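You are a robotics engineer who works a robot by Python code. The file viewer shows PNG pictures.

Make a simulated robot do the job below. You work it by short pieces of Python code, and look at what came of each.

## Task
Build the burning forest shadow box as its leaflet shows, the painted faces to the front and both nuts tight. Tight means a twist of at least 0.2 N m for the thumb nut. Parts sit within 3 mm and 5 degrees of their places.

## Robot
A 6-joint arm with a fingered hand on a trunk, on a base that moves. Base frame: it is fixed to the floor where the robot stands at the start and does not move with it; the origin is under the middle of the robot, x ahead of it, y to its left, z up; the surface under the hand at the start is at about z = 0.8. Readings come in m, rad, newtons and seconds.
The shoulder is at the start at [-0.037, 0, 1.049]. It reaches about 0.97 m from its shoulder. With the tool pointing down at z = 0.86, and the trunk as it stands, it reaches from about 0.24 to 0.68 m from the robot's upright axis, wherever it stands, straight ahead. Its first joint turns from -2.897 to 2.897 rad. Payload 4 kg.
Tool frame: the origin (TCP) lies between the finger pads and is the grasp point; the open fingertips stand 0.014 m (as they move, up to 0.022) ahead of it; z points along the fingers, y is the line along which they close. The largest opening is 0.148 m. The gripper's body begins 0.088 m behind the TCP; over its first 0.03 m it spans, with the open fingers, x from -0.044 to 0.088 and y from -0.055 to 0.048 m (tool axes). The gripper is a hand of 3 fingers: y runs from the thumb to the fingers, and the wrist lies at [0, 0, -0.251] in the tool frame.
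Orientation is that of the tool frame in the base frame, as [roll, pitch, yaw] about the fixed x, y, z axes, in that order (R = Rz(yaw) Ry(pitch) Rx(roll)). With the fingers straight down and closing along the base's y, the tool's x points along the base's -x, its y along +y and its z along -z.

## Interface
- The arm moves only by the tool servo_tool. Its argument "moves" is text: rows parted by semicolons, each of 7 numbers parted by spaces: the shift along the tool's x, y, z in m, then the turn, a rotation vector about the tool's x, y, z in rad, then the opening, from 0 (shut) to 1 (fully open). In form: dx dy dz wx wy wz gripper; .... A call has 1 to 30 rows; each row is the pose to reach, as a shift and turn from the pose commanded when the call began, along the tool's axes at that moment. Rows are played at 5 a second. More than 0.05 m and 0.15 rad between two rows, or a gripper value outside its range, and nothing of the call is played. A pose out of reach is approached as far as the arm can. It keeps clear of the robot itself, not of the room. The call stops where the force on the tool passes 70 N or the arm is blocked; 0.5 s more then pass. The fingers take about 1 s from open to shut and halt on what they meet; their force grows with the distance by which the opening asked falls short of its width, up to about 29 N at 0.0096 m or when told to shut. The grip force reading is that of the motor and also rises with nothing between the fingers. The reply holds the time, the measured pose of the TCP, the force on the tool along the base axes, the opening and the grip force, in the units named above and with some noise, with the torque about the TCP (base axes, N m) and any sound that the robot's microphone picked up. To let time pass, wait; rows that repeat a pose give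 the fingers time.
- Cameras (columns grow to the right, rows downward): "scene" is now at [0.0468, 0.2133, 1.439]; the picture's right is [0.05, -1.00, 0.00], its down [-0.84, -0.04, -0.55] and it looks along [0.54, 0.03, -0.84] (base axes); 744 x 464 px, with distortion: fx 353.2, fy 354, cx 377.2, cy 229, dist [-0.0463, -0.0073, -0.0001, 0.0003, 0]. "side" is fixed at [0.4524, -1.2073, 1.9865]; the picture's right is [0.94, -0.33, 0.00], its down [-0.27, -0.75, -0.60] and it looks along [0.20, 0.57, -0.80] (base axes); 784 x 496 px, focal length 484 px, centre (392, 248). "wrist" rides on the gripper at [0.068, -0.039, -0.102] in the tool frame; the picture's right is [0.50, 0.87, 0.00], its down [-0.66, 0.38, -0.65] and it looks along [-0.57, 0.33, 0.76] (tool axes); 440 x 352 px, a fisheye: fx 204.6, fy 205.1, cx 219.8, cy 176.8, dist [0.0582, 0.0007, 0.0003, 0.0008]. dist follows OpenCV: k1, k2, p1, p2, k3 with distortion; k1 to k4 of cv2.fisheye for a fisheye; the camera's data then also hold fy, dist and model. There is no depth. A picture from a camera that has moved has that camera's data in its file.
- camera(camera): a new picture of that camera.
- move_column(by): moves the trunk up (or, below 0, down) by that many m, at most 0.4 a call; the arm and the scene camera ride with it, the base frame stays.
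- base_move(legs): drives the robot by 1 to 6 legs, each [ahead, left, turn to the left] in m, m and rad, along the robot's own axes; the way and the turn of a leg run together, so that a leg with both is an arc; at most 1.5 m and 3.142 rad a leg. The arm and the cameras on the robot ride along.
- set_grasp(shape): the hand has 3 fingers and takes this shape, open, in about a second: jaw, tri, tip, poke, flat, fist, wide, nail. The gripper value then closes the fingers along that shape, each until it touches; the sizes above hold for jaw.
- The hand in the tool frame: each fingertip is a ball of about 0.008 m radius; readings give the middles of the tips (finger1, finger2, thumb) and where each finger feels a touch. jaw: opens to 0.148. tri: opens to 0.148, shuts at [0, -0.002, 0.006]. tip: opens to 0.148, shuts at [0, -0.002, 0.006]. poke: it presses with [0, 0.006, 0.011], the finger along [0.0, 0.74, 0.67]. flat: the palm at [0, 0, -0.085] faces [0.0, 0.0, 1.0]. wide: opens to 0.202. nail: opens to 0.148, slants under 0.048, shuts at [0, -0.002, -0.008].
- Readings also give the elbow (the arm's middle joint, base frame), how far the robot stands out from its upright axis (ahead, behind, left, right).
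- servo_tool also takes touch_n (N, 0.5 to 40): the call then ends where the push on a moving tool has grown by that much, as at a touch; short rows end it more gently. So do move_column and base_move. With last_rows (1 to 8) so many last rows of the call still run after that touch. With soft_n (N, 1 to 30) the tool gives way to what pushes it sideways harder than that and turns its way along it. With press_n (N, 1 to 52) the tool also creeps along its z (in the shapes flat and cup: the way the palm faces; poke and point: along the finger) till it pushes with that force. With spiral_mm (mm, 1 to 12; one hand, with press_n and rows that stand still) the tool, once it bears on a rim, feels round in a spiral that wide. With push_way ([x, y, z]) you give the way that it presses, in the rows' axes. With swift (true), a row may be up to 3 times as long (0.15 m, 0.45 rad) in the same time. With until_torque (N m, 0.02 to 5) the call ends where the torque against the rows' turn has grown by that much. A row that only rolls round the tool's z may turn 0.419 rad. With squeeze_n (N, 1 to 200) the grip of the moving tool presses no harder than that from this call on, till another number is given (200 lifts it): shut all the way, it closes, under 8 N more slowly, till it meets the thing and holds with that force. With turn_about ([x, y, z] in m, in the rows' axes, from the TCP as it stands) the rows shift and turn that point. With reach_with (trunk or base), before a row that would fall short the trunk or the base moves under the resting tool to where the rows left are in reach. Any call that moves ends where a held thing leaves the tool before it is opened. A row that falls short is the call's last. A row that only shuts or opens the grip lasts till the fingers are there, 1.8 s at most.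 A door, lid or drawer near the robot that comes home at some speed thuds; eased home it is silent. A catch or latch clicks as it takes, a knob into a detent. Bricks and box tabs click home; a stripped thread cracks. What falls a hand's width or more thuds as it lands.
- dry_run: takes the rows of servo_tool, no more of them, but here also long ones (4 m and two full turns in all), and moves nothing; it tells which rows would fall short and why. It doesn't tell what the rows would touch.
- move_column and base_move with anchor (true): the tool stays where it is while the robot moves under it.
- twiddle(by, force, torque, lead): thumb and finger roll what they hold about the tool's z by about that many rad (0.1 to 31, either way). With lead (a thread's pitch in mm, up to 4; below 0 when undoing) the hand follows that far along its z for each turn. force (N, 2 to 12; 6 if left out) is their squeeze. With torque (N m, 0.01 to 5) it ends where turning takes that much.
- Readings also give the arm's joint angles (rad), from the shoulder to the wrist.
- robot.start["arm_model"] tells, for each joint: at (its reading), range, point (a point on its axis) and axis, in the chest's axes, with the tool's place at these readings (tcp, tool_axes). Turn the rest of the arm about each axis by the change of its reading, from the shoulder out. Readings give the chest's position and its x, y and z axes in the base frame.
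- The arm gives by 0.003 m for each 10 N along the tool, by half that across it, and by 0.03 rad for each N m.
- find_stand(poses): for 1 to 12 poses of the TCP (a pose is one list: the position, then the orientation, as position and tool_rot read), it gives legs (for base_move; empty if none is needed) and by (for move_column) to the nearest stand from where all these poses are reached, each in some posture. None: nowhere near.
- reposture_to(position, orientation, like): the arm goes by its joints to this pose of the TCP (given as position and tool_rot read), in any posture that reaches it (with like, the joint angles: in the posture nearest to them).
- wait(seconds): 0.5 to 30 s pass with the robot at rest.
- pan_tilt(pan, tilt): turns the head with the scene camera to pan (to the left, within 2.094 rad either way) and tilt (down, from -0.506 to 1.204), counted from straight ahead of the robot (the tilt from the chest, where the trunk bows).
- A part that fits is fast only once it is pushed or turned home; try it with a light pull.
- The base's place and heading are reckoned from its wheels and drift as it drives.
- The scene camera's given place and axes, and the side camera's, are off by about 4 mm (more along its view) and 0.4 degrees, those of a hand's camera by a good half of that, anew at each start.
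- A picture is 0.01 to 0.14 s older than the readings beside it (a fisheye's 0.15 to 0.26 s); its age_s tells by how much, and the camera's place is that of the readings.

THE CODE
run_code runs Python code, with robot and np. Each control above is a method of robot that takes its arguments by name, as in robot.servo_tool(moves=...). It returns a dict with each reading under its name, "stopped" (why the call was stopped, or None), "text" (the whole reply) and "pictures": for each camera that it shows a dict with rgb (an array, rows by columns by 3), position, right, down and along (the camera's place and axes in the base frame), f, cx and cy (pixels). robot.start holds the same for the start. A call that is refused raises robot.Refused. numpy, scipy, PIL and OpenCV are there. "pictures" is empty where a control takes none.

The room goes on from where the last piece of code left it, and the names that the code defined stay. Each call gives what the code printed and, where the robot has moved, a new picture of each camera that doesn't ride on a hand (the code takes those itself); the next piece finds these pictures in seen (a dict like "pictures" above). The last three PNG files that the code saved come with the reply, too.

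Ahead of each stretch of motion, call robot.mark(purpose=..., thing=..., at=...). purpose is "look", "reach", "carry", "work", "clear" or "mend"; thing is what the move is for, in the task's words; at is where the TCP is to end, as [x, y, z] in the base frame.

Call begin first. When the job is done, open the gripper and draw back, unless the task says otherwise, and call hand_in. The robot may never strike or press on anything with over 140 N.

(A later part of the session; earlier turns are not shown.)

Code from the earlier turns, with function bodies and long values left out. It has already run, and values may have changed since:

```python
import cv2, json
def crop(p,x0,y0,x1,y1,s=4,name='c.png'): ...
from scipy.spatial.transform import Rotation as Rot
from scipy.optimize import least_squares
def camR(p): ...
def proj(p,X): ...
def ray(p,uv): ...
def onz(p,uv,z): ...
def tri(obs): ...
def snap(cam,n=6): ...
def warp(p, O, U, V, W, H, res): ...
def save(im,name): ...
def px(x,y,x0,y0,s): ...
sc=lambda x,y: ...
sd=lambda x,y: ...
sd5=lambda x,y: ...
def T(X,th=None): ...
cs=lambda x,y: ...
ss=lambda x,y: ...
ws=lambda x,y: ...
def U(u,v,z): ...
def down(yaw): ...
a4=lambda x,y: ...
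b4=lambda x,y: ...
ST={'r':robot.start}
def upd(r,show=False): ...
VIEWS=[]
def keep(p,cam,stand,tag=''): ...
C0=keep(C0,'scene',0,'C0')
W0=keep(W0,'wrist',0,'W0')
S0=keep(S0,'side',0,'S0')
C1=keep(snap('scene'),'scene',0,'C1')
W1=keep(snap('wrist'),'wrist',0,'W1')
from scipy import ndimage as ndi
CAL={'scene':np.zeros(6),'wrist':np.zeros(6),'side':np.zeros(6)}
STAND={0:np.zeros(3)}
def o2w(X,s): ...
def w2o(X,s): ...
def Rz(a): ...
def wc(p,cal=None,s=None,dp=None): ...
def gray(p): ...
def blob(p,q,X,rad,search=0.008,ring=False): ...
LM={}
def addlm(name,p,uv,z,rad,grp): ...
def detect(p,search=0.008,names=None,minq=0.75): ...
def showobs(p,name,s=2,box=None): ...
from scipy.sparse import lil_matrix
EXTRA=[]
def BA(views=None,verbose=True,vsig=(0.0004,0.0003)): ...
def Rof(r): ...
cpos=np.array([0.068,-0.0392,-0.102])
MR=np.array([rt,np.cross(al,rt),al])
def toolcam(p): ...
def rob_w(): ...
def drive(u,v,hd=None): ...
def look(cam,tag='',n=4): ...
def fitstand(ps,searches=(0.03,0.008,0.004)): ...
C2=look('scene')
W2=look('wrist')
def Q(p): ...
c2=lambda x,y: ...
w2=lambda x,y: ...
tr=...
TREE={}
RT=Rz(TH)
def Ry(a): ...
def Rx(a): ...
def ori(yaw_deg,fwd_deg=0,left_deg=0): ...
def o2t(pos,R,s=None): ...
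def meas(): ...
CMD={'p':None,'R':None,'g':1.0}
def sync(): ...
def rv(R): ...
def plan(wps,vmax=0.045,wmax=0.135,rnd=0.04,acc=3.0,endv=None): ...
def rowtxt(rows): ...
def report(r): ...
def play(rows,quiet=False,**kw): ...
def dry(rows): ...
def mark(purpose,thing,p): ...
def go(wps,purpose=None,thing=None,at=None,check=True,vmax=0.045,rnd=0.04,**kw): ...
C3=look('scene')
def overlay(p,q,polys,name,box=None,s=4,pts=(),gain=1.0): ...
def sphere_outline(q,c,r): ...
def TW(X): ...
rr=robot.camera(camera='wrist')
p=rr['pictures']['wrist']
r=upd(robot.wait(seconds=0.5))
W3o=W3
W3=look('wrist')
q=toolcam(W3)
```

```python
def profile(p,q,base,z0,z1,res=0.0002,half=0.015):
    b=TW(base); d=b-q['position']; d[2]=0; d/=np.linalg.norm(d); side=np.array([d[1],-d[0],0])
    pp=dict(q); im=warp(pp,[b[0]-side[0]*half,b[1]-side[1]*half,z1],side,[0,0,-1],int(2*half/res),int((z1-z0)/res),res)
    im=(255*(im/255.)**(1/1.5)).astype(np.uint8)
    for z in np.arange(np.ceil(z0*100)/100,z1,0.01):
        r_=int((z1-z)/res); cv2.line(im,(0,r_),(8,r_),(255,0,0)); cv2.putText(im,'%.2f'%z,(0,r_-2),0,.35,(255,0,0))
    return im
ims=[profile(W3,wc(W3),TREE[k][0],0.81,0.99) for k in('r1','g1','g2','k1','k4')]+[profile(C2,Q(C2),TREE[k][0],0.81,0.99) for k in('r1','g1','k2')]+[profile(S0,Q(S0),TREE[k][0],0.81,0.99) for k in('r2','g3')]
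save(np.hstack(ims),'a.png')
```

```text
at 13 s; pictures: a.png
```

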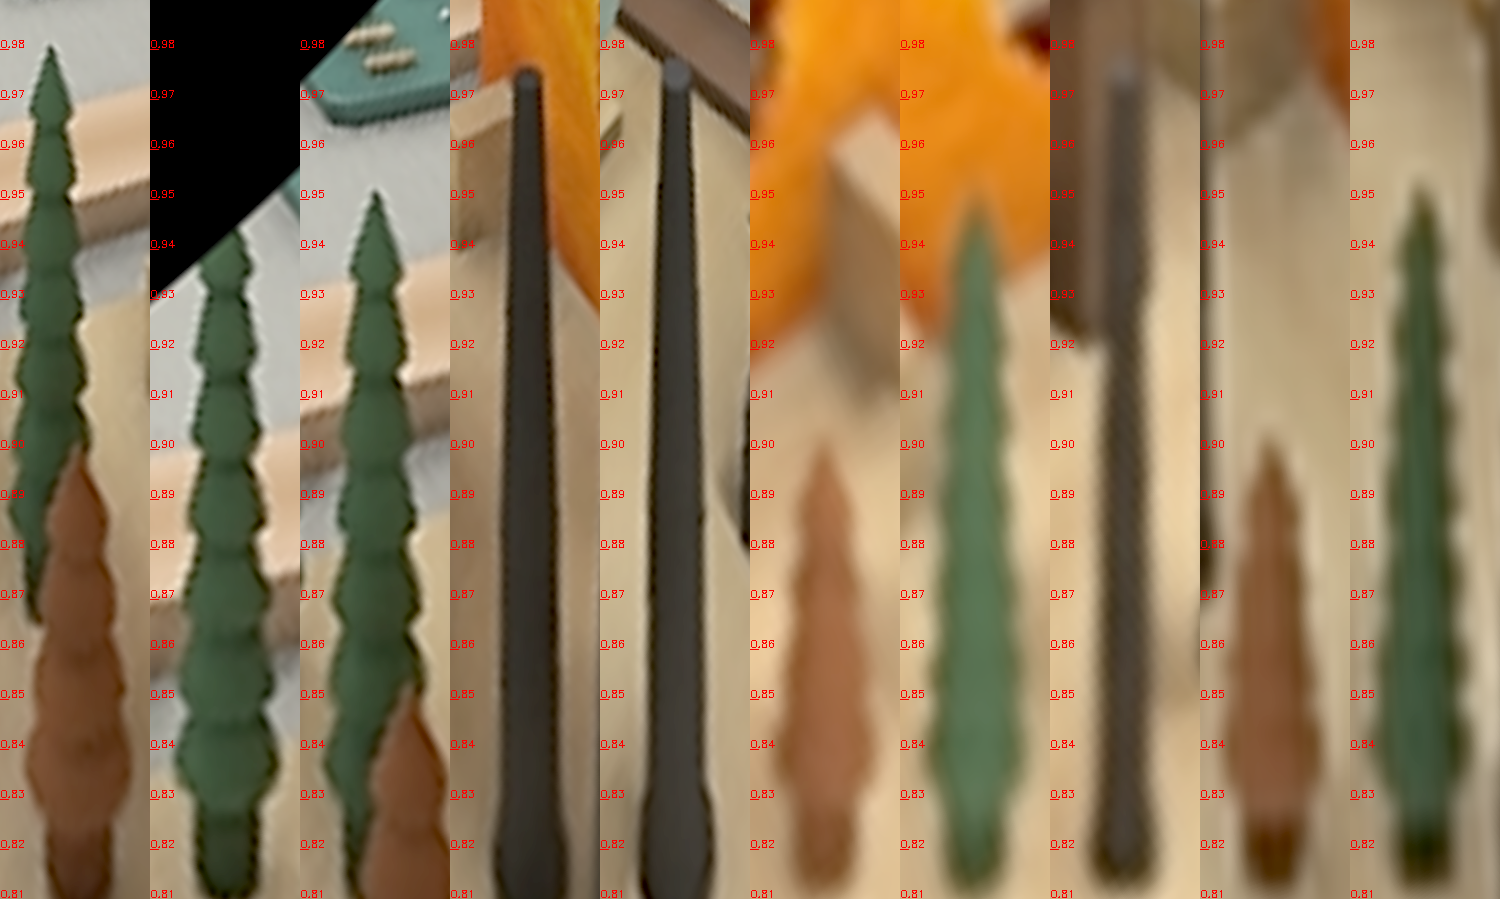

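```python
import inspect
for p in VIEWS:
    if p['cam']=='wrist': print(p['tag'],(p['position']-np.array(p['rd']['position']))@Rof(p['rd']),rv((camR(p)@Rof(p['rd']))@MR.T)*1000)
from scipy.optimize._numdiff import approx_derivative, group_columns
def BA(views=None,verbose=True):
    views=[p for p in (VIEWS if views is None else views) if len(p.get('obs',{}))>0]
    names=list(LM); grps=sorted({LM[n]['grp'] for n in names}); stands=sorted({p['stand'] for p in views if p['stand']!=0})
    x0=[CAL[c] for c in('scene','wrist','side')]+[LM[n]['X'][:2] for n in names]+[[np.mean([LM[n]['X'][2] for n in names if LM[n]['grp']==g])] for g in grps]+[STAND[s] for s in stands]+[p.get('dp',np.zeros(6)) for p in views]
    x0=np.concatenate(x0); iL=18; iG=iL+2*len(names); iS=iG+len(grps); iV=iS+3*len(stands)
    gi=np.array([grps.index(LM[n]['grp']) for n in names]); ci={'scene':0,'wrist':6,'side':12}
    idx=[[names.index(n) for n in p['obs']] for p in views]; uvs=[np.array(list(p['obs'].values())) for p in views]
    sig=[np.array([[0.15 if p['cam']!='wrist' else (0.2 if LM[n]['grp']=='box' else 0.35)] for n in p['obs']]) for p in views]
    pri=np.array([.005]*3+[.004]*3+[.003]*3+[.0023]*3+[.005]*3+[.004]*3); vs=np.array([np.array([.0003]*3+[.0002]*3)*p.get('sig',1) for p in views])
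    def vres(x,k,X):
        p=views[k]; s=np.zeros(3) if(p['stand']==0 or p['cam']=='side') else x[iS+3*stands.index(p['stand']):][:3]
        q=wc(p,x[ci[p['cam']]:][:6],s,x[iV+6*k:][:6]); return (proj(q,X[idx[k]])-uvs[k])
    def getX(x): return np.c_[x[iL:iG].reshape(-1,2),x[iG:iS][gi]]
    def f(x):
        X=getX(x); R=[]
        for k in range(len(views)):
            e=vres(x,k,X)/sig[k]; n=np.linalg.norm(e,axis=1,keepdims=True)+1e-9
            R.append((e*np.sqrt(np.log1p(n*n/4)*4)/n).ravel())
        R+= [x[:18]/pri,(x[iL:iS]-x0[iL:iS])/0.03,(x[iS:iV]-x0[iS:iV])/0.1,(x[iV:].reshape(-1,6)/vs).ravel()]
        R+=[g({c:x[ci[c]:][:6] for c in ci},dict(zip(names,X))) for g in EXTRA]
        return np.concatenate(R)
    m=len(f(x0)); Sp=lil_matrix((m,len(x0)),dtype=int); r=0
    for k,p in enumerate(views):
        for j in idx[k]:
            cols=list(range(ci[p['cam']],ci[p['cam']]+6))+[iL+2*j,iL+2*j+1,iG+gi[j]]+list(range(iV+6*k,iV+6*k+6))
            if p['stand']!=0: cols+=list(range(iS+3*stands.index(p['stand']),iS+3*stands.index(p['stand'])+3))
            for c in cols: Sp[r,c]=1; Sp[r+1,c]=1
            r+=2
    for j in range(len(x0)): Sp[r+j,j]=1
    if m>r+len(x0): Sp[r+len(x0):,:18]=1; Sp[r+len(x0):,iG:iS]=1
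    Sp=Sp.tocsr(); gr=group_columns(Sp); x=x0.copy()
    for it in range(15):
        r0=f(x); J=approx_derivative(f,x,method='2-point',abs_step=1e-6,sparsity=(Sp,gr),f0=r0); H=(J.T@J).toarray(); dx=-np.linalg.solve(H,J.T@r0)
        a=1.
        while a>0.01 and (f(x+a*dx)**2).sum()>(r0**2).sum(): a/=2
        x=x+a*dx
        if abs(a*dx).max()<1e-5: break
    sd_=np.sqrt(np.diag(np.linalg.inv(H))); X=getX(x)
    for c in ci: CAL[c]=x[ci[c]:][:6].copy()
    for n,Y in zip(names,X): LM[n]['X']=Y
    for k,s in enumerate(stands): STAND[s]=x[iS+3*k:][:3].copy()
    for k,p in enumerate(views): p['dp']=x[iV+6*k:][:6].copy(); p['res']=vres(x,k,X)
    if verbose:
        for c in ci: print(c,(CAL[c]*1000).round(1),'+-',(sd_[ci[c]:][:6]*1000).round(1))
        print('z',{g:round(float(x[iG+i]),4) for i,g in enumerate(grps)},'+-',sd_[iG].round(4))
        for k,p in list(enumerate(views))[-(8 if verbose is True else verbose):]:
            n=np.linalg.norm(p['res'],axis=1); print(p['tag'],len(n),'med %.2f max %.2f'%(np.median(n),n.max()),list(p['obs'])[n.argmax()],(p['dp']*1000).round(1))
for p in (W1,W2,C1,C2): p['sig']=5
C3['obs']={}
C4=look('scene'); detect(C4,0.005)
W3['obs']={n:np.array(px(x,y,60,0,4)) for n,(x,y) in dict(H1=(424,76),H2=(132.5,134),F3=(1158.5,38.5),F2=(1306.5,86)).items()}|{'H3':W3['obs']['H3']}
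mcam=dict(W0); mcam['position']=cpos; mcam['right'],mcam['down'],mcam['along']=MR
def fingercon(cal,X):
    q=wc(mcam,cal['wrist'],np.zeros(3)); a=proj(q,np.array([[-0.0709,0.0404,0.002],[-0.0166,0.0098,0.002]]))
    return np.array([(a[0,0]-(60+632.5/4-.375))/0.5,(a[1,0]-(140+390.5/5-.4))/0.5])
EXTRA[:]=[fingercon]
BA(); print(fingercon(CAL,None))
def tcpcam(p):
    "TCP pose in table frame from a wrist view"
    q=Q(p); m=toolcam(p); R=camR(q).T@camR(m); return T(q['position']-R@m['position']),RT.T@R
print(tcpcam(W3)[0],meas()[0],CMD['p'])
w3=lambda x,y:px(x,y,60,0,4)
print(T(onz(Q(W3),w3(637,350),0.835)),[T(onz(Q(W3),w3(*uv),0.821)) for uv in[(370,338),(769,368),(902,345),(1016,389)]])
for k,(b2,t2,b0,t0,bs,ts) in tr.items():
    Xb,eb=tri([(Q(C2),c2(*b2)),(Q(C0),sc(*b0)),(Q(S0),sd(*bs))]); Xt,et=tri([(Q(C2),c2(*t2)),(Q(C0),sc(*t0)),(Q(S0),sd(*ts))])
    TREE[k]=(T(Xb),T(Xt)); print(k,T(Xb),T(Xt))
```

```text
W0 [ 0.0676 -0.0395 -0.1009] [ 0.4856  0.0718 -0.8616]
W1 [ 0.0668 -0.0383 -0.0993] [ 0.4674 -0.3327 -0.6908]
W6 [ 0.066  -0.0373 -0.0992] [-0.3051 -0.4258 -0.1412]
W8 [ 0.0674 -0.0386 -0.099 ] [1.3044 2.8619 0.9236]
scene [ 7.2  9.  -2.9  0.5 -2.3  0.7] +- [1.5 0.9 1.1 1.1 1.8 1.8]
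wrist [ 1.7  1.3  4.2  1.6 -1.4 -0.2] +- [2.  1.3 1.  0.3 1.7 1.9]
side [-0.6  3.2  7.6  1.1 -0.1 -1.8] +- [1.8 1.9 1.6 2.8 2.6 2.6]
z {'A': 0.8167, 'D': 0.8171, 'E': 0.8177, 'F': 0.818, 'G': 0.818, 'H': 0.8187, 'J': 0.818, 'K': 0.8274, 'box': 0.824} +- 0.0024
W0 20 med 0.11 max 0.34 E3 [ 0.  0.  0.  0.  0. -0.]
S0 14 med 0.07 max 0.22 D1 [-0.  0.  0.  0. -0.  0.]
C1 29 med 0.07 max 0.23 kL2 [ 0.2  0.  -0.   0.1  0.1 -0. ]
W1 22 med 0.10 max 0.19 A2 [ 2.2  1.1  0.   2.1  0.1 -0.5]
S5 29 med 0.06 max 0.10 H3 [ 0.1  0.1  0.1  0.3 -0.1  0.1]
W6 16 med 0.11 max 0.77 gL [-1.1 -0.3 -0.  -0.9 -0.4  0.1]
W8 5 med 0.10 max 0.27 F3 [-0.  -0.   0.  -0.1 -0.   0. ]
S9 28 med 0.06 max 0.12 H2 [-0.2 -0.   0.1  0.1  0.   0. ]
[-0.4093  0.5509]
[ 0.6324 -0.614   1.0019] [ 0.6315 -0.6138  1.0048] [ 0.6274 -0.6146  1.005 ]
[ 0.6304 -0.6143  0.835 ] [array([ 0.6265, -0.7079,  0.821 ]), array([ 0.6401, -0.5682,  0.821 ]), array([ 0.6288, -0.5215,  0.821 ]), array([ 0.6414, -0.4748,  0.821 ])]
g1 [ 0.6328 -0.3321  0.8177] [ 0.6326 -0.3318  0.9492]
g2 [ 0.6442 -0.3795  0.8174] [ 0.6447 -0.3785  0.9502]
r1 [ 0.6313 -0.4262  0.8168] [ 0.6305 -0.4262  0.9002]
k1 [ 0.6424 -0.4735  0.817 ] [ 0.6422 -0.4729  0.975 ]
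k2 [ 0.6294 -0.5202  0.8162] [ 0.6296 -0.5192  0.9747]
k3 [ 0.6411 -0.5674  0.8172] [ 0.6412 -0.5665  0.9749]
r2 [ 0.6286 -0.6144  0.8178] [ 0.6289 -0.6133  0.8999]
g3 [ 0.6396 -0.662   0.8185] [ 0.6401 -0.6614  0.9503]
k4 [ 0.6272 -0.7092  0.8173] [ 0.6273 -0.707   0.9741]
at 13 s; pictures: none, as the robot has not moved
```

```python
def settle(tag='',scene=False,quiet=True,det=True):
    r=upd(robot.wait(seconds=0.5))
    p=look('wrist',tag)
    if det: detect(p,0.005)
    return (p,look('scene')) if scene else p
def fix(p):
    a,R=tcpcam(p); print('cam-cmd',((a-CMD['p'])*1000).round(1),(rv(R@CMD['R'].T)*1000).round(1),'tcp',a); CMD['p'],CMD['R']=a,R
fix(W3)
r=go([([0.628,-0.6142,0.96],ori(-30)),([0.628,-0.6142,0.888],ori(-30))],'reach','short red tree',vmax=0.025)
W4=settle(); report(ST['r']); print(tcpcam(W4)[0],ST['r']['fingertips'])
q=toolcam(W4); overlay(W4,q,[sphere_outline(q,c,0.008) for c in W4['rd']['fingertips']],'a.png',(140,60,300,240),5,W4['rd']['fingertips'],1.4)
overlay(W4,Q(W4),[TW(v) for v in TREE.values()],'c.png',None,3,[l['X'] for l in LM.values()],1.4);
```

```text
cam-cmd [ 5.   0.6 -3.1] [ 0.6  1.4 -0.8] tcp [ 0.6324 -0.614   1.0019]
t14.7 meas [ 0.6245 -0.6134  0.8896] d-cmd(mm) [-3.5  0.8  1.6] rot(mrad) [3. 3. 0.] F [-0.5 -0.5  0.2] M [ 0.03 -0.01  0.02] open 0.0221 gf 0.1 
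    joints allow a turn about the tool's z of: [4.712, -1.222]
t15.2 meas [ 0.6248 -0.6135  0.8894] d-cmd(mm) [-3.2  0.7  1.4] rot(mrad) [3. 3. 0.] F [-0.4  0.2  0.1] M [-0.01 -0.01  0.  ] open 0.0221 gf 0.1 
    mean force: [-0.2, 0.28, 0.1]
[ 0.6253 -0.6126  0.8876] [[0.0166, 0.0104, 0.0058], [-0.017, 0.0097, 0.0058], [0.0001, -0.0192, 0.0065]]
at 15 s; pictures: scene, side, a.png, c.png
```

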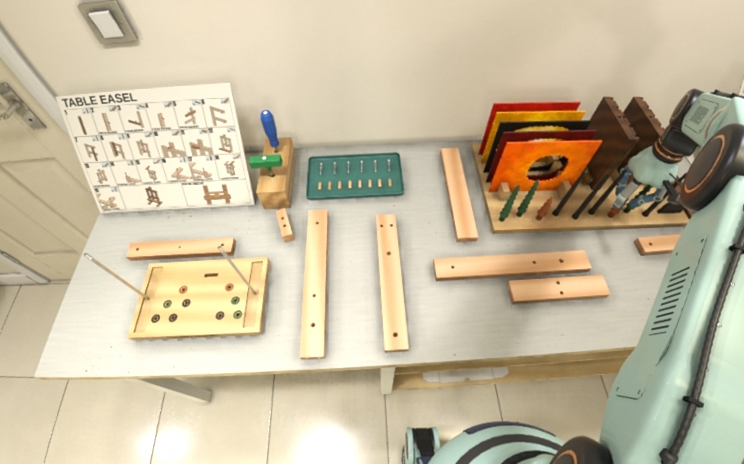

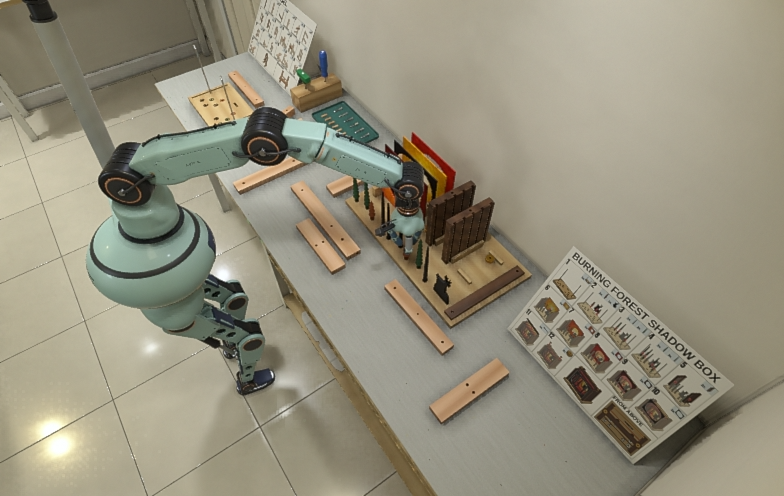

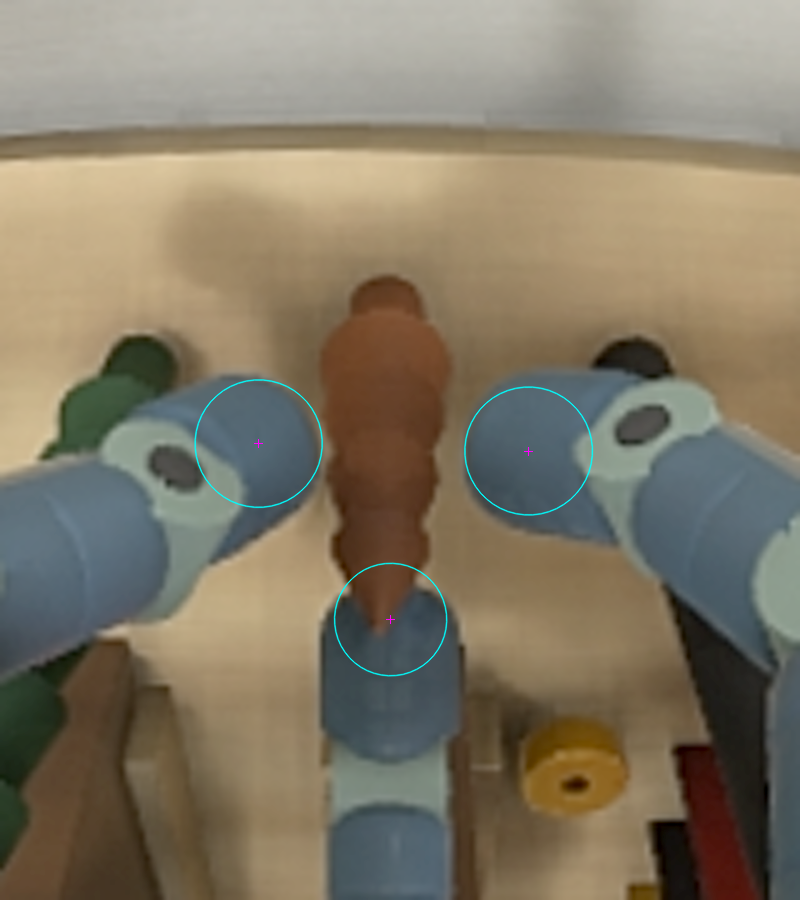

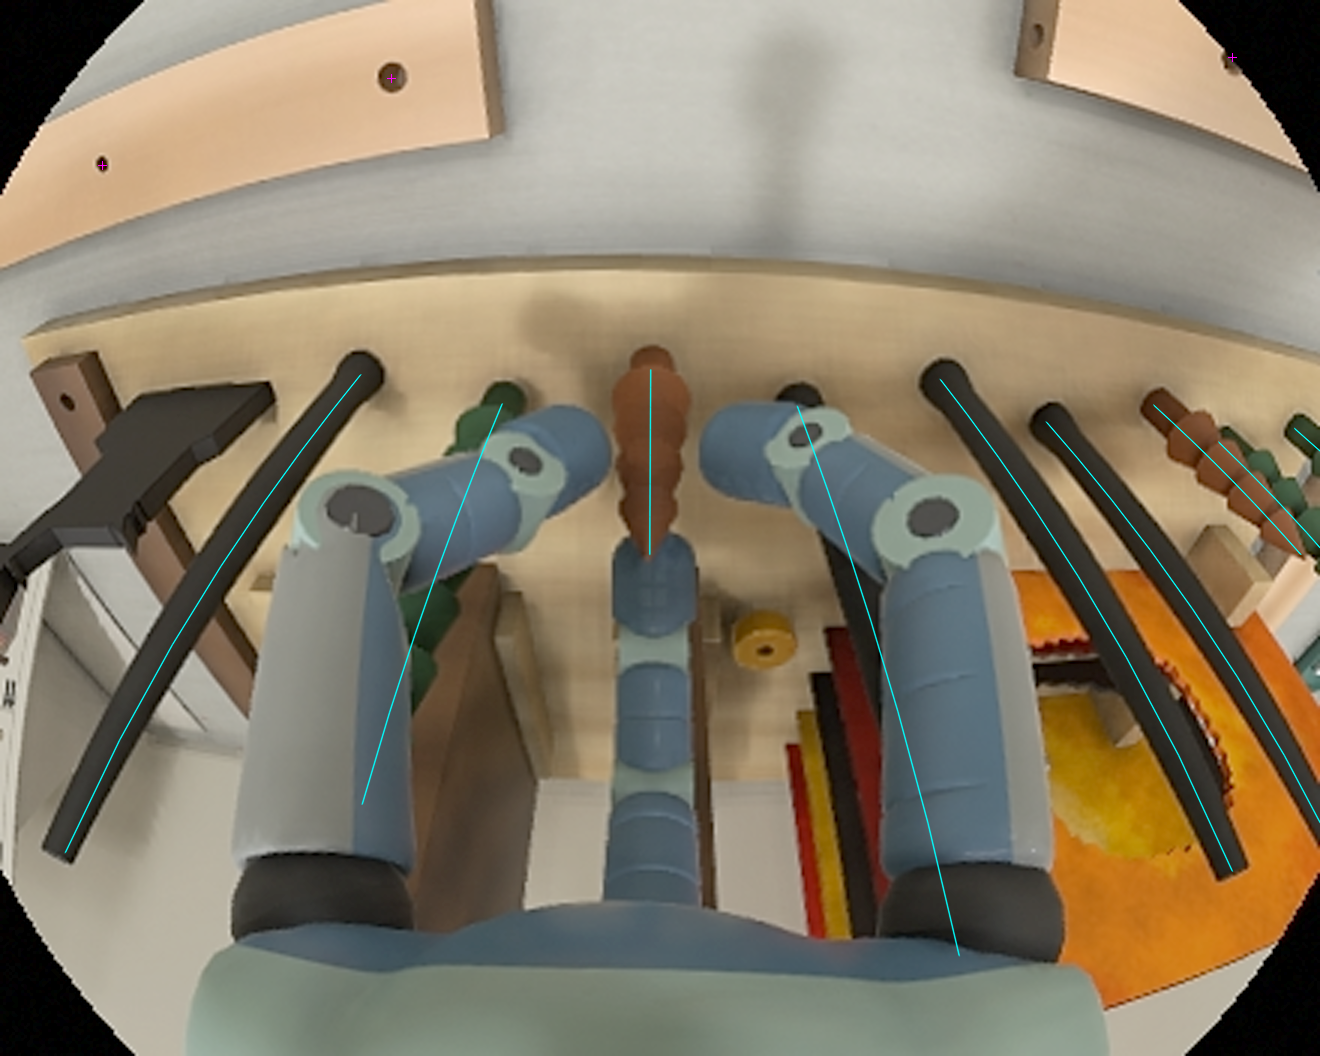

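```python
fix(W4)
mark('reach','short red tree',[0.628,-0.6142,0.886])
R_=ori(-30); p_=np.array([0.628,-0.6142,0.886])
r=play([(p_,R_,0.16),(p_,R_,0.14)]); p=look('wrist'); print(tcpcam(p)[0]); VIEWS.pop()
r=play([(p_,R_,0.0)],squeeze_n=15); print(r['text'])
W5=settle(); report(ST['r']); print(tcpcam(W5)[0],ST['r']['fingertips'])
q=toolcam(W5); overlay(W5,q,[sphere_outline(q,c,0.008) for c in W5['rd']['fingertips']],'a.png',(140,60,300,240),5,W5['rd']['fingertips'],1.4);
```

```text
cam-cmd [-2.7  1.6 -0.4] [ 1.4  1.1 -0.1] tcp [ 0.6253 -0.6126  0.8876]
t15.8 meas [ 0.6282 -0.6147  0.8879] d-cmd(mm) [ 0.2 -0.5  1.9] rot(mrad) [3. 3. 0.] F [0.2 0.2 0.8] M [-0.01  0.02  0.03] open 0.0204 gf 0.1 
    joints allow a turn about the tool's z of: [4.712, -1.222]
[ 0.6284 -0.6143  0.8852]
t16.7 meas [ 0.6281 -0.6148  0.888 ] d-cmd(mm) [ 0.1 -0.6  2. ] rot(mrad) [3. 3. 0.] F [0.3 0.7 0.5] M [-0.   -0.01 -0.01] open 0.009 gf 10.6 
    mean force: [-0.12, 0.23, 0.35]
    touch: [[0.008, 0.0031, 0.007], [-0.0026, 0.0022, 0.0079], [0.0016, -0.0089, 0.0072]]
    joints allow a turn about the tool's z of: [4.712, -1.222]
clock: 16.7
position: [0.7685, -0.4168, 0.888]
tool_rot: [3.14, -0.004, 2.896]
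wrist_force: [0.1, 0.8, 0.5]
mean force: [-0.12, 0.23, 0.35]
wrist_torque: [0.0, -0.01, -0.01]
opening: 0.009
grip_force: 10.6
shape: jaw
fingertips: [[0.0136, 0.0082, 0.0078], [-0.0078, 0.0052, 0.0062], [-0.0002, -0.0151, 0.006]]
touch: [[0.008, 0.0031, 0.007], [-0.0026, 0.0022, 0.0079], [0.0016, -0.0089, 0.0072]]
joint angles: [0.532, 1.075, 0.0, 0.881, 0.059, 1.098, -1.703]
elbow: [0.4668, -0.2976, 1.2644]
joints allow a turn about the tool's z of: [4.712, -1.222]
trunk travel left (down, up): [-0.297, 0.019]
robot x, y, heading: [0.1472, -0.1824, 0.178]
stands out: [0.629, 0.26, 0.331, 0.404]
chest position: [0.098, -0.1848, 1.1523]
chest axes: [[0.9789, 0.1764, -0.1028], [-0.1774, 0.9841, 0.0], [0.1012, 0.0182, 0.9947]]
head pan, tilt: [0.045, 0.995]
stops so far: 1
t17.2 meas [ 0.628  -0.6148  0.8878] d-cmd(mm) [ 0.  -0.6  1.8] rot(mrad) [3. 3. 0.] F [-0.   0.2 -0.6] M [0.02 0.01 0.03] open 0.0089 gf 10.5 
    mean force: [-0.14, -0.33, 0.11]
    touch: [[0.0081, 0.0038, 0.0072], [-0.0029, 0.0018, 0.0058], [0.001, -0.0079, 0.0065]]
[ 0.6283 -0.6142  0.8851] [[0.0114, 0.0068, 0.0052], [-0.0082, 0.0042, 0.005], [-0.0001, -0.012, 0.0059]]
at 17 s; pictures: scene, side, a.png
```

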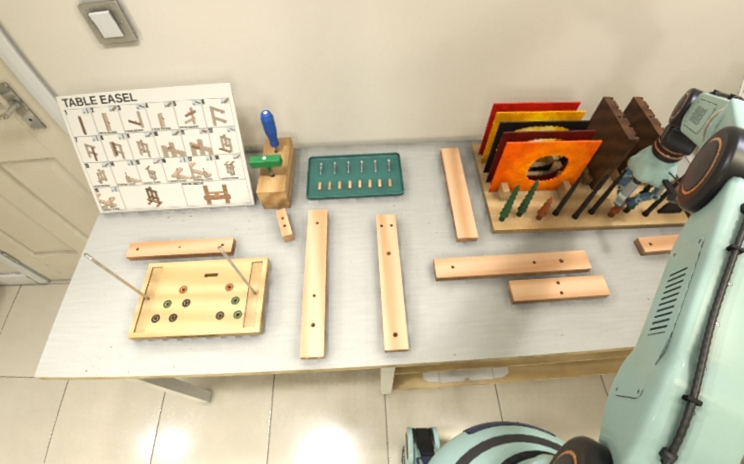

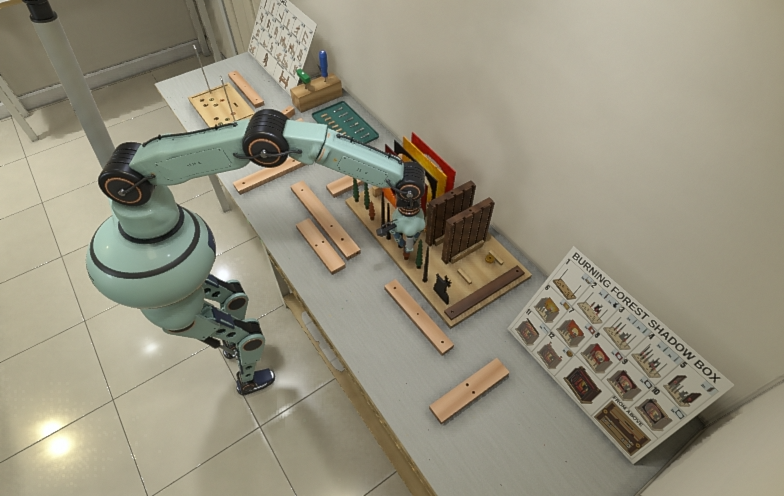

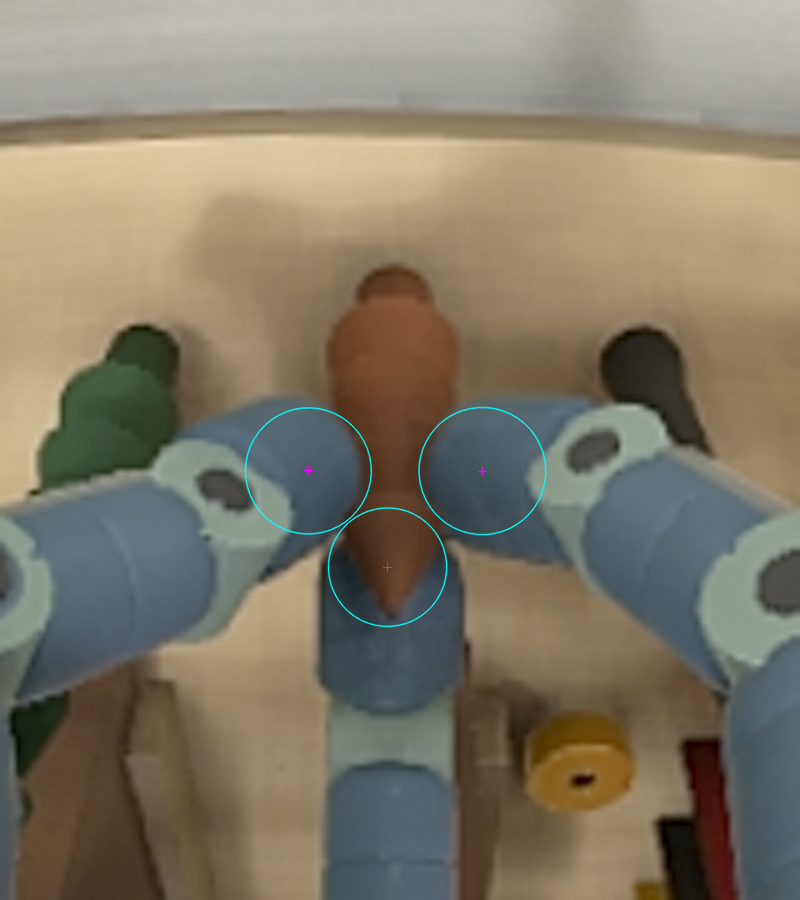

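```python
mark('carry','short red tree',[0.628,-0.6142,0.925])
r=play(plan([([0.628,-0.6142,0.925],)],vmax=0.01))
W6=settle(); report(ST['r']); print(tcpcam(W6)[0],ST['r']['fingertips'])
q=toolcam(W6); a=overlay(W6,q,[],None,(170,60,270,200),7,[],1.4); b=overlay(W5,q,[],None,(170,60,270,200),7,[],1.4); save(np.hstack([b,a]),'a.png')
C5=look('scene'); S1=look('side',n=8); crop(C5,590,150,690,240,10,'b.png'); crop(S1,375,200,445,280,12,'c.png')
```

```text
t19.1 meas [ 0.6297 -0.6152  0.9252] d-cmd(mm) [ 1.7 -1.   0.2] rot(mrad) [3. 3. 0.] F [-0.7  1.1 -0.4] M [-0.02  0.04  0.02] open 0.0089 gf 14.6 
    touch: [[0.0086, 0.003, 0.0059], [-0.0025, 0.0015, 0.0055], [0.0012, -0.0073, 0.0063]]
    joints allow a turn about the tool's z of: [4.712, -1.222]
t19.6 meas [ 0.6295 -0.6154  0.9252] d-cmd(mm) [ 1.5 -1.2  0.2] rot(mrad) [3. 3. 0.] F [ 0.6 -0.2 -0.2] M [ 0.   -0.02  0.02] open 0.0089 gf 15.2 
    mean force: [0.21, 0.14, -0.04]
    touch: [[0.0076, 0.0033, 0.0062], [-0.0028, 0.0022, 0.0059], [0.0007, -0.0076, 0.0059]]
[ 0.6273 -0.6156  0.9222] [[0.0114, 0.0068, 0.0052], [-0.0068, 0.0032, 0.0052], [-0.0001, -0.012, 0.0059]]
at 20 s; pictures: scene, side, a.png, b.png, c.png
```

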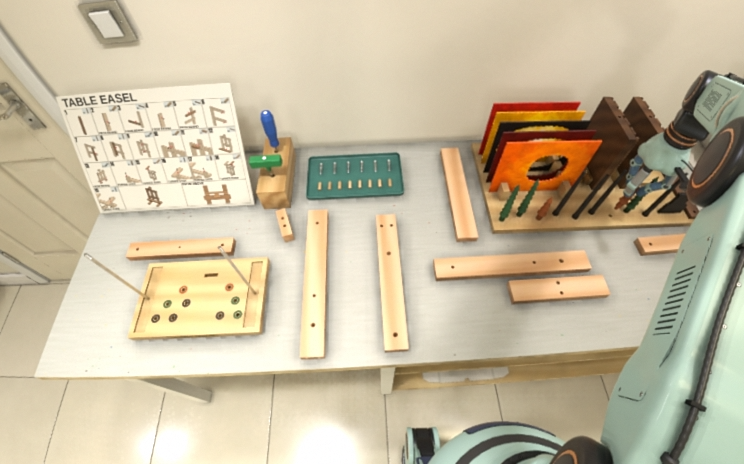

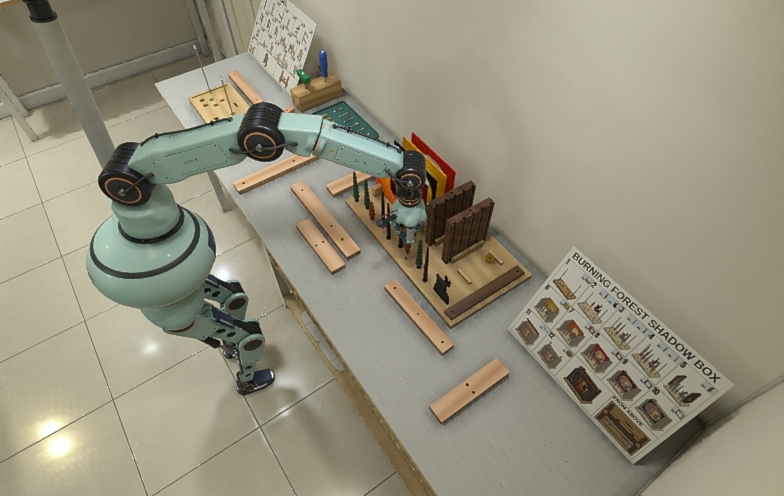

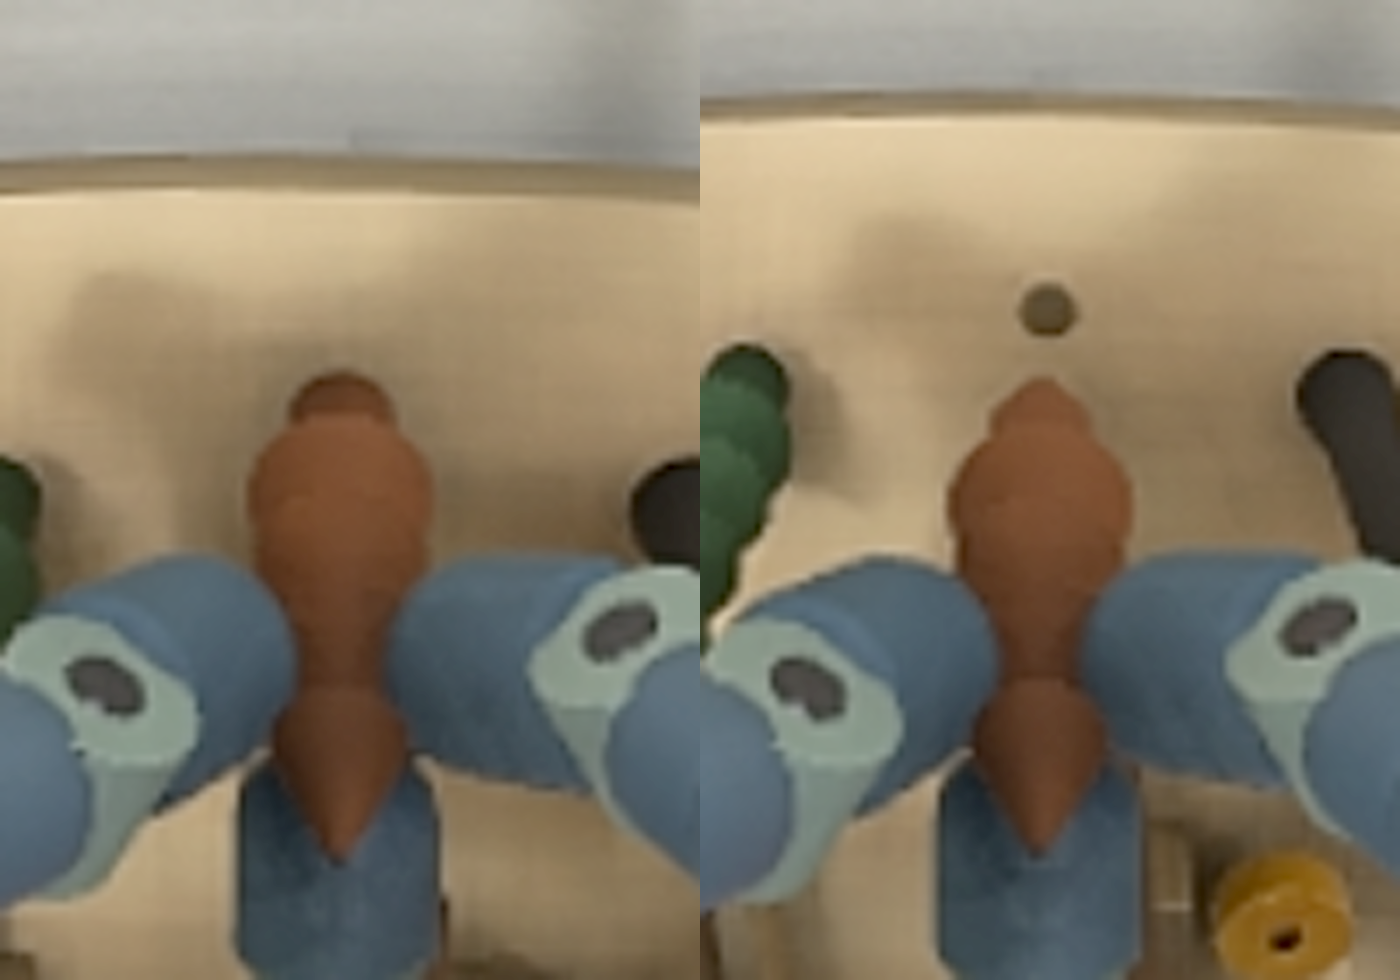

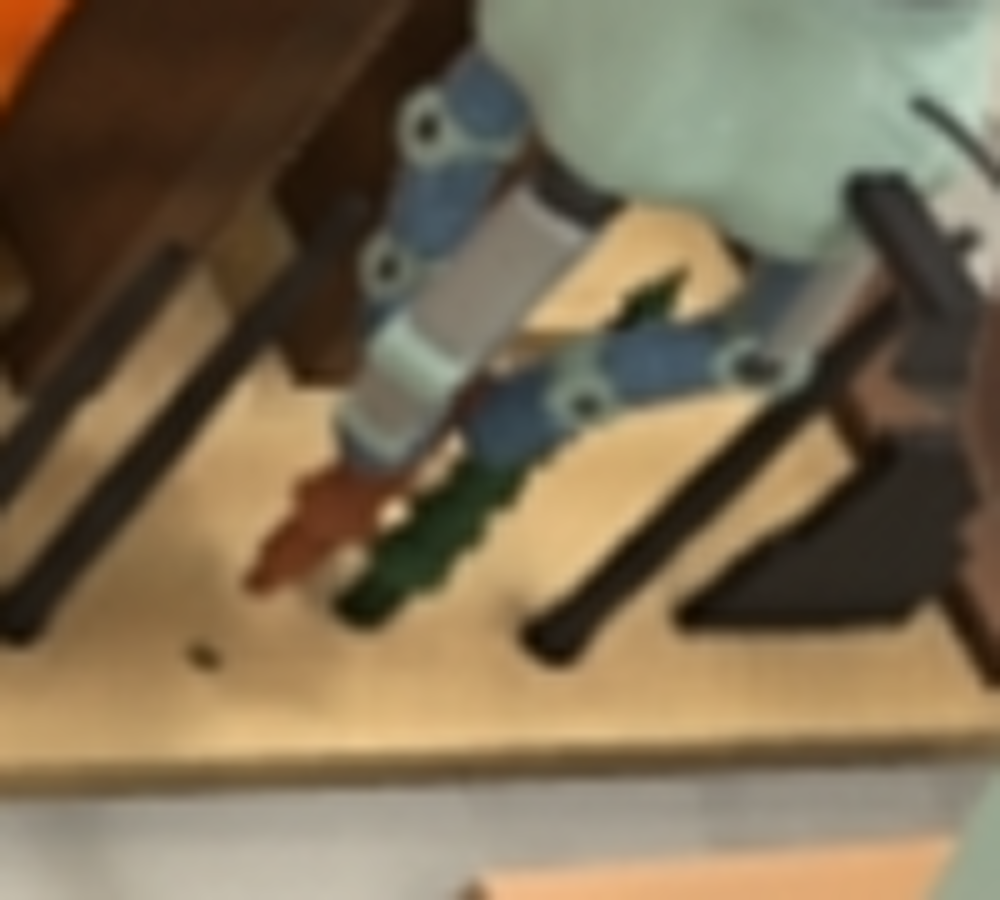

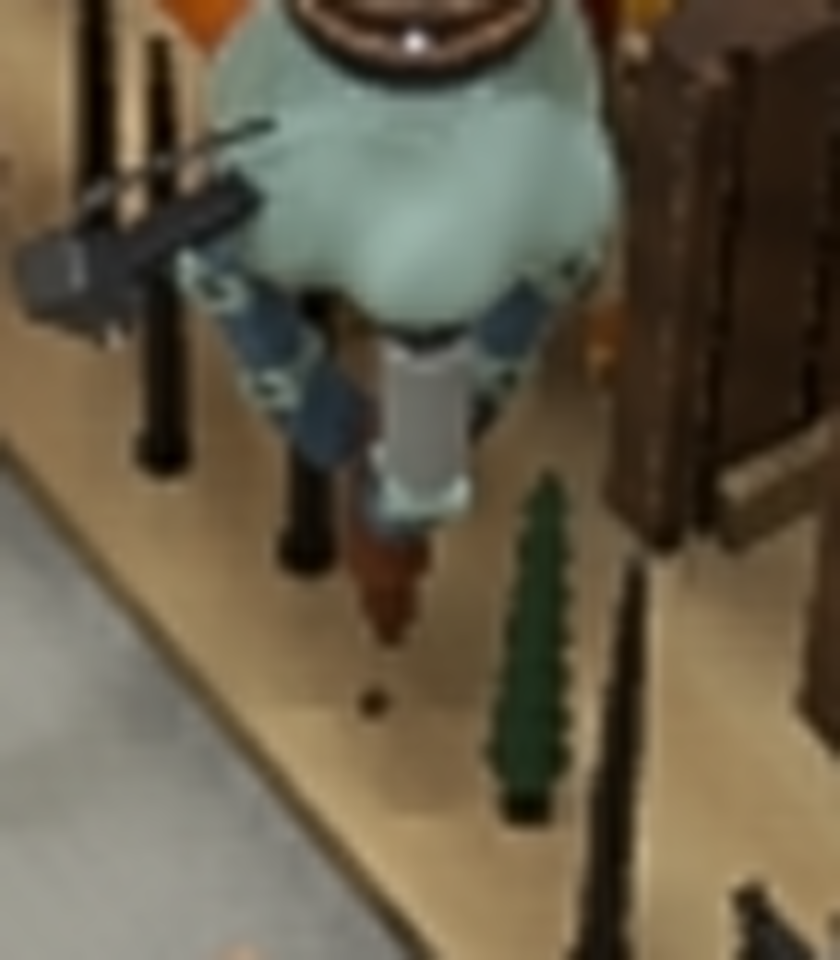

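```python
def imgf(p):
    if '_f' not in p: p['_f']=p['rgb'].astype(np.float32)
    return p['_f']
def tcam(p,refine=True):
    "calibrated camera in the table frame"
    q=Q(p); q['position']=T(q['position']); q['right'],q['down'],q['along']=camR(q)@RT; return q
def edge_search(p,uv,nr,rng,ok=None,minG=6):
    s=np.arange(-rng-2,rng+2.001,0.25); pts=uv[:,None]+nr[:,None]*s[None,:,None]
    I=np.stack([ndi.map_coordinates(p.setdefault('_s%d'%c,None) if p.get('_s%d'%c) is not None else p.__setitem__('_s%d'%c,ndi.spline_filter(imgf(p)[...,c],3)) or p['_s%d'%c],[pts[...,1],pts[...,0]],order=3,prefilter=False,mode='nearest') for c in range(3)],-1)
    G=np.linalg.norm(I[:,4:]-I[:,:-4],axis=2); sg=s[2:-2]; w=np.where(abs(sg)<=rng,np.exp(-0.5*(sg/(rng*1.0))**2),0)
    j=(G*w).argmax(1); ar=np.arange(len(j))
    for _ in range(3):
        j=np.clip(j,1,len(sg)-2); j=np.where(G[ar,j+1]>G[ar,j],j+1,np.where(G[ar,j-1]>G[ar,j],j-1,j))
    j=np.clip(j,1,len(sg)-2); a,b,c=G[ar,j-1],G[ar,j],G[ar,j+1]; d=sg[j]+0.25*np.clip(0.5*(a-c)/(a-2*b+c-1e-9),-1,1)
    H,W=p['rgb'].shape[:2]; good=(b>minG)&(abs(d)<=rng)&(uv[:,0]>2)&(uv[:,1]>2)&(uv[:,0]<W-3)&(uv[:,1]<H-3)
    if ok is not None:
        jin=np.clip(j+2-6,0,len(s)-1); jo=np.clip(j+2+6,0,len(s)-1); good&=ok(I[ar,jin],I[ar,jo])
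    return d,good
def finger_col(c): return (c[:,2]>c[:,0]*1.12)&(c[:,2]>c[:,1]*1.03)|((c[:,1]>c[:,0]*1.06)&(c[:,2]>c[:,0]*0.93)&(c[:,0]>85))
def tiers(top,n,dh,r1,r2,rt,peg):
    pr=[(-peg[0],peg[2]),(-peg[0]+peg[3],peg[1]),(-1e-5,peg[1]),(0,rt),(top-n*dh-1e-5,rt)]
    for i in range(n):
        rb=r2+(r1-r2)*i/(n-1); h=top-(n-i)*dh; pr+=[(h,rb),(h+dh-1e-5,(rb*0.62 if i<n-1 else 0.0003))]
    return np.array(pr)
def revol(prof,nseg=40):
    hs=[];rs=[]
    for (h0,r0),(h1,r1) in zip(prof[:-1],prof[1:]):
        n=max(1,int(abs(h1-h0)/0.001)); hs+=list(np.linspace(h0,h1,n,endpoint=False)); rs+=list(np.linspace(r0,r1,n,endpoint=False))
    hs=np.array(hs+[prof[-1][0]]); rs=np.array(rs+[prof[-1][1]]); t=np.linspace(0,2*np.pi,nseg,endpoint=False)
    return np.stack([rs[:,None]*np.cos(t),rs[:,None]*np.sin(t),hs[:,None]+0*t],-1)
from scipy.spatial import cKDTree
def contour(q,M,pose,step=1.0):
    X=M@pose[1].T+pose[0]; uv=proj(q,X); lo=uv.reshape(-1,2).min(0)-3; S=10; sz=((uv.reshape(-1,2).max(0)+3-lo)*S).astype(int)
    im=np.zeros((sz[1],sz[0]),np.uint8); P_=((uv-lo)*S*16).round().astype(np.int32)
    for i in range(len(M)-1): cv2.fillConvexPoly(im,cv2.convexHull(np.vstack([P_[i],P_[i+1]])),1,8,4)
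    c=max(cv2.findContours(im,cv2.RETR_EXTERNAL,cv2.CHAIN_APPROX_NONE)[0],key=len)[:,0].astype(float)
    cs_=ndi.gaussian_filter1d(c,6,axis=0,mode='wrap'); tg=np.roll(cs_,-1,0)-np.roll(cs_,1,0); tg/=np.linalg.norm(tg,axis=1,keepdims=True)+1e-9
    nr=np.c_[-tg[:,1],tg[:,0]]
    if ((cs_-cs_.mean(0))*nr).sum()<0: nr=-nr
    k=slice(0,None,int(step*S)); c=c[k]/S+lo; nr=nr[k]; j=cKDTree(uv.reshape(-1,2)).query(c)[1]
    return c,nr,M.reshape(-1,3)[j]
def fit_rev(views,M,posef,x0,sig,ok=None,hmin=-1,rngs=(3,2,1.5,1.2),verbose=True,wts=None):
    "views: list of (picture, camera); posef(x)->(origin,R)"
    x=np.array(x0,float); sig=np.array(sig,float)
    for rng in rngs:
        D=[]
        for p,q in views:
            po=posef(x); c,nr,Xo=contour(q,M,po); d,g=edge_search(p,c,nr,rng,ok); g&=Xo[:,2]>hmin
            base=proj(q,Xo@po[1].T+po[0]); D.append((q,Xo[g],nr[g],base[g],d[g],c[g]))
        def f(z):
            po=posef(z[:len(x)]); R=[(((proj(q,Xo@po[1].T+po[0])-b)*nr).sum(1)+z[len(x)+i]-d)/0.3 for i,(q,Xo,nr,b,d,c) in enumerate(D)]
            R=np.concatenate(R); return np.r_[np.sign(R)*np.sqrt(np.log1p(R*R))*0.6,(z[:len(x)]-x0)/sig,z[len(x):]/0.15]
        o=least_squares(f,np.r_[x,np.zeros(len(D))],x_scale=np.r_[sig,np.ones(len(D))]); x=o.x[:len(x)]
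    cov=np.linalg.inv(o.jac.T@o.jac)
    if verbose: print('fit n',[len(d[1]) for d in D],'rms px %.2f'%np.sqrt(np.mean(np.concatenate([d[4] for d in D])**2)),'grow',o.x[len(x):].round(2),'sd',(np.sqrt(np.diag(cov))[:len(x)]*1000).round(1))
    return x,D
def show_rev(p,q,M,pose,D=None,s=7,pad=12,extra=()):
    c,nr,_=contour(q,M,pose,0.3); x0,y0=np.maximum(c.min(0).astype(int)-pad,0); x1,y1=c.max(0).astype(int)+pad
    im=overlay(p,q,[],None,(x0,y0,x1,y1),s,extra,1.4); f=lambda u:((u-[x0,y0]+.5)*s-.5)
    cv2.polylines(im,[(f(c)*16).round().astype(np.int32)],True,(0,255,255),1,cv2.LINE_AA,4)
    if D is not None:
        for u in D[5]+D[2]*D[4][:,None]: cv2.circle(im,tuple(map(int,f(u).round())),1,(255,255,0),-1)
    return im
def hcat(ims):
    H=max(i.shape[0] for i in ims); return np.hstack([np.pad(i,((0,H-i.shape[0]),(0,4),(0,0))) for i in ims])
def tiltpose(o,h=0.):
    # x: shift of the point at height h (3), lean about u, v
    def f(x):
        R=Rot.from_rotvec([x[3],x[4],0]).as_matrix(); return np.array(o)+[0,0,h]+x[:3]-R@[0,0,h],R
    return f
PEG=(0.012,0.0035,0.002,0.003)
PROF={'r':tiers(0.083,4,0.0170,0.006,0.0105,0.0065,PEG),'g':tiers(0.133,7,0.017,0.0057,0.0105,0.0065,PEG),
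      'k':np.array([(-PEG[0],PEG[2]),(-PEG[0]+PEG[3],PEG[1]),(-1e-5,PEG[1]),(0,0.0073),(0.004,0.0073),(0.012,0.0057),(0.08,0.0052),(0.157,0.0025)])}
cut=lambda pr:pr[3:]
notf=lambda a,b:~finger_col(a)&~finger_col(b)
ims=[]
for k in('r1','g2','k2'):
    M=revol(cut(PROF[k[0]])); o=TREE[k][0].copy(); o[2]=0.817; pf=tiltpose(o); V=[(W3,tcam(W3)),(W4,tcam(W4)),(C4,tcam(C4))]
    x,D=fit_rev(V,M,pf,np.zeros(5),[.002]*3+[.005]*2,notf); print(k,pf(x)[0],x[3:])
    ims+=[show_rev(*V[i],M,pf(x),D[i],s=5,pad=5) for i in((0,1) if k=='r1' else (0,))]
save(hcat(ims),'a.png')
```

```text
fit n [82, 134, 52] rms px 0.54 grow [0.04 0.24 0.07] sd [0.2 0.3 0.3 3.9 2.7]
r1 [ 0.6308 -0.4257  0.8205] [-0.0025 -0.0005]
fit n [135, 50, 84] rms px 0.48 grow [-0.03  0.14 -0.07] sd [0.2 0.3 0.3 3.2 2.2]
g2 [ 0.6437 -0.3791  0.8201] [0.0025 0.0024]
fit n [112, 310, 92] rms px 0.72 grow [-0.24  0.7   0.07] sd [0.1 0.1 0.1 1.5 1.4]
k2 [ 0.629  -0.52    0.8179] [-0.0033  0.0027]
at 20 s; pictures: a.png
```

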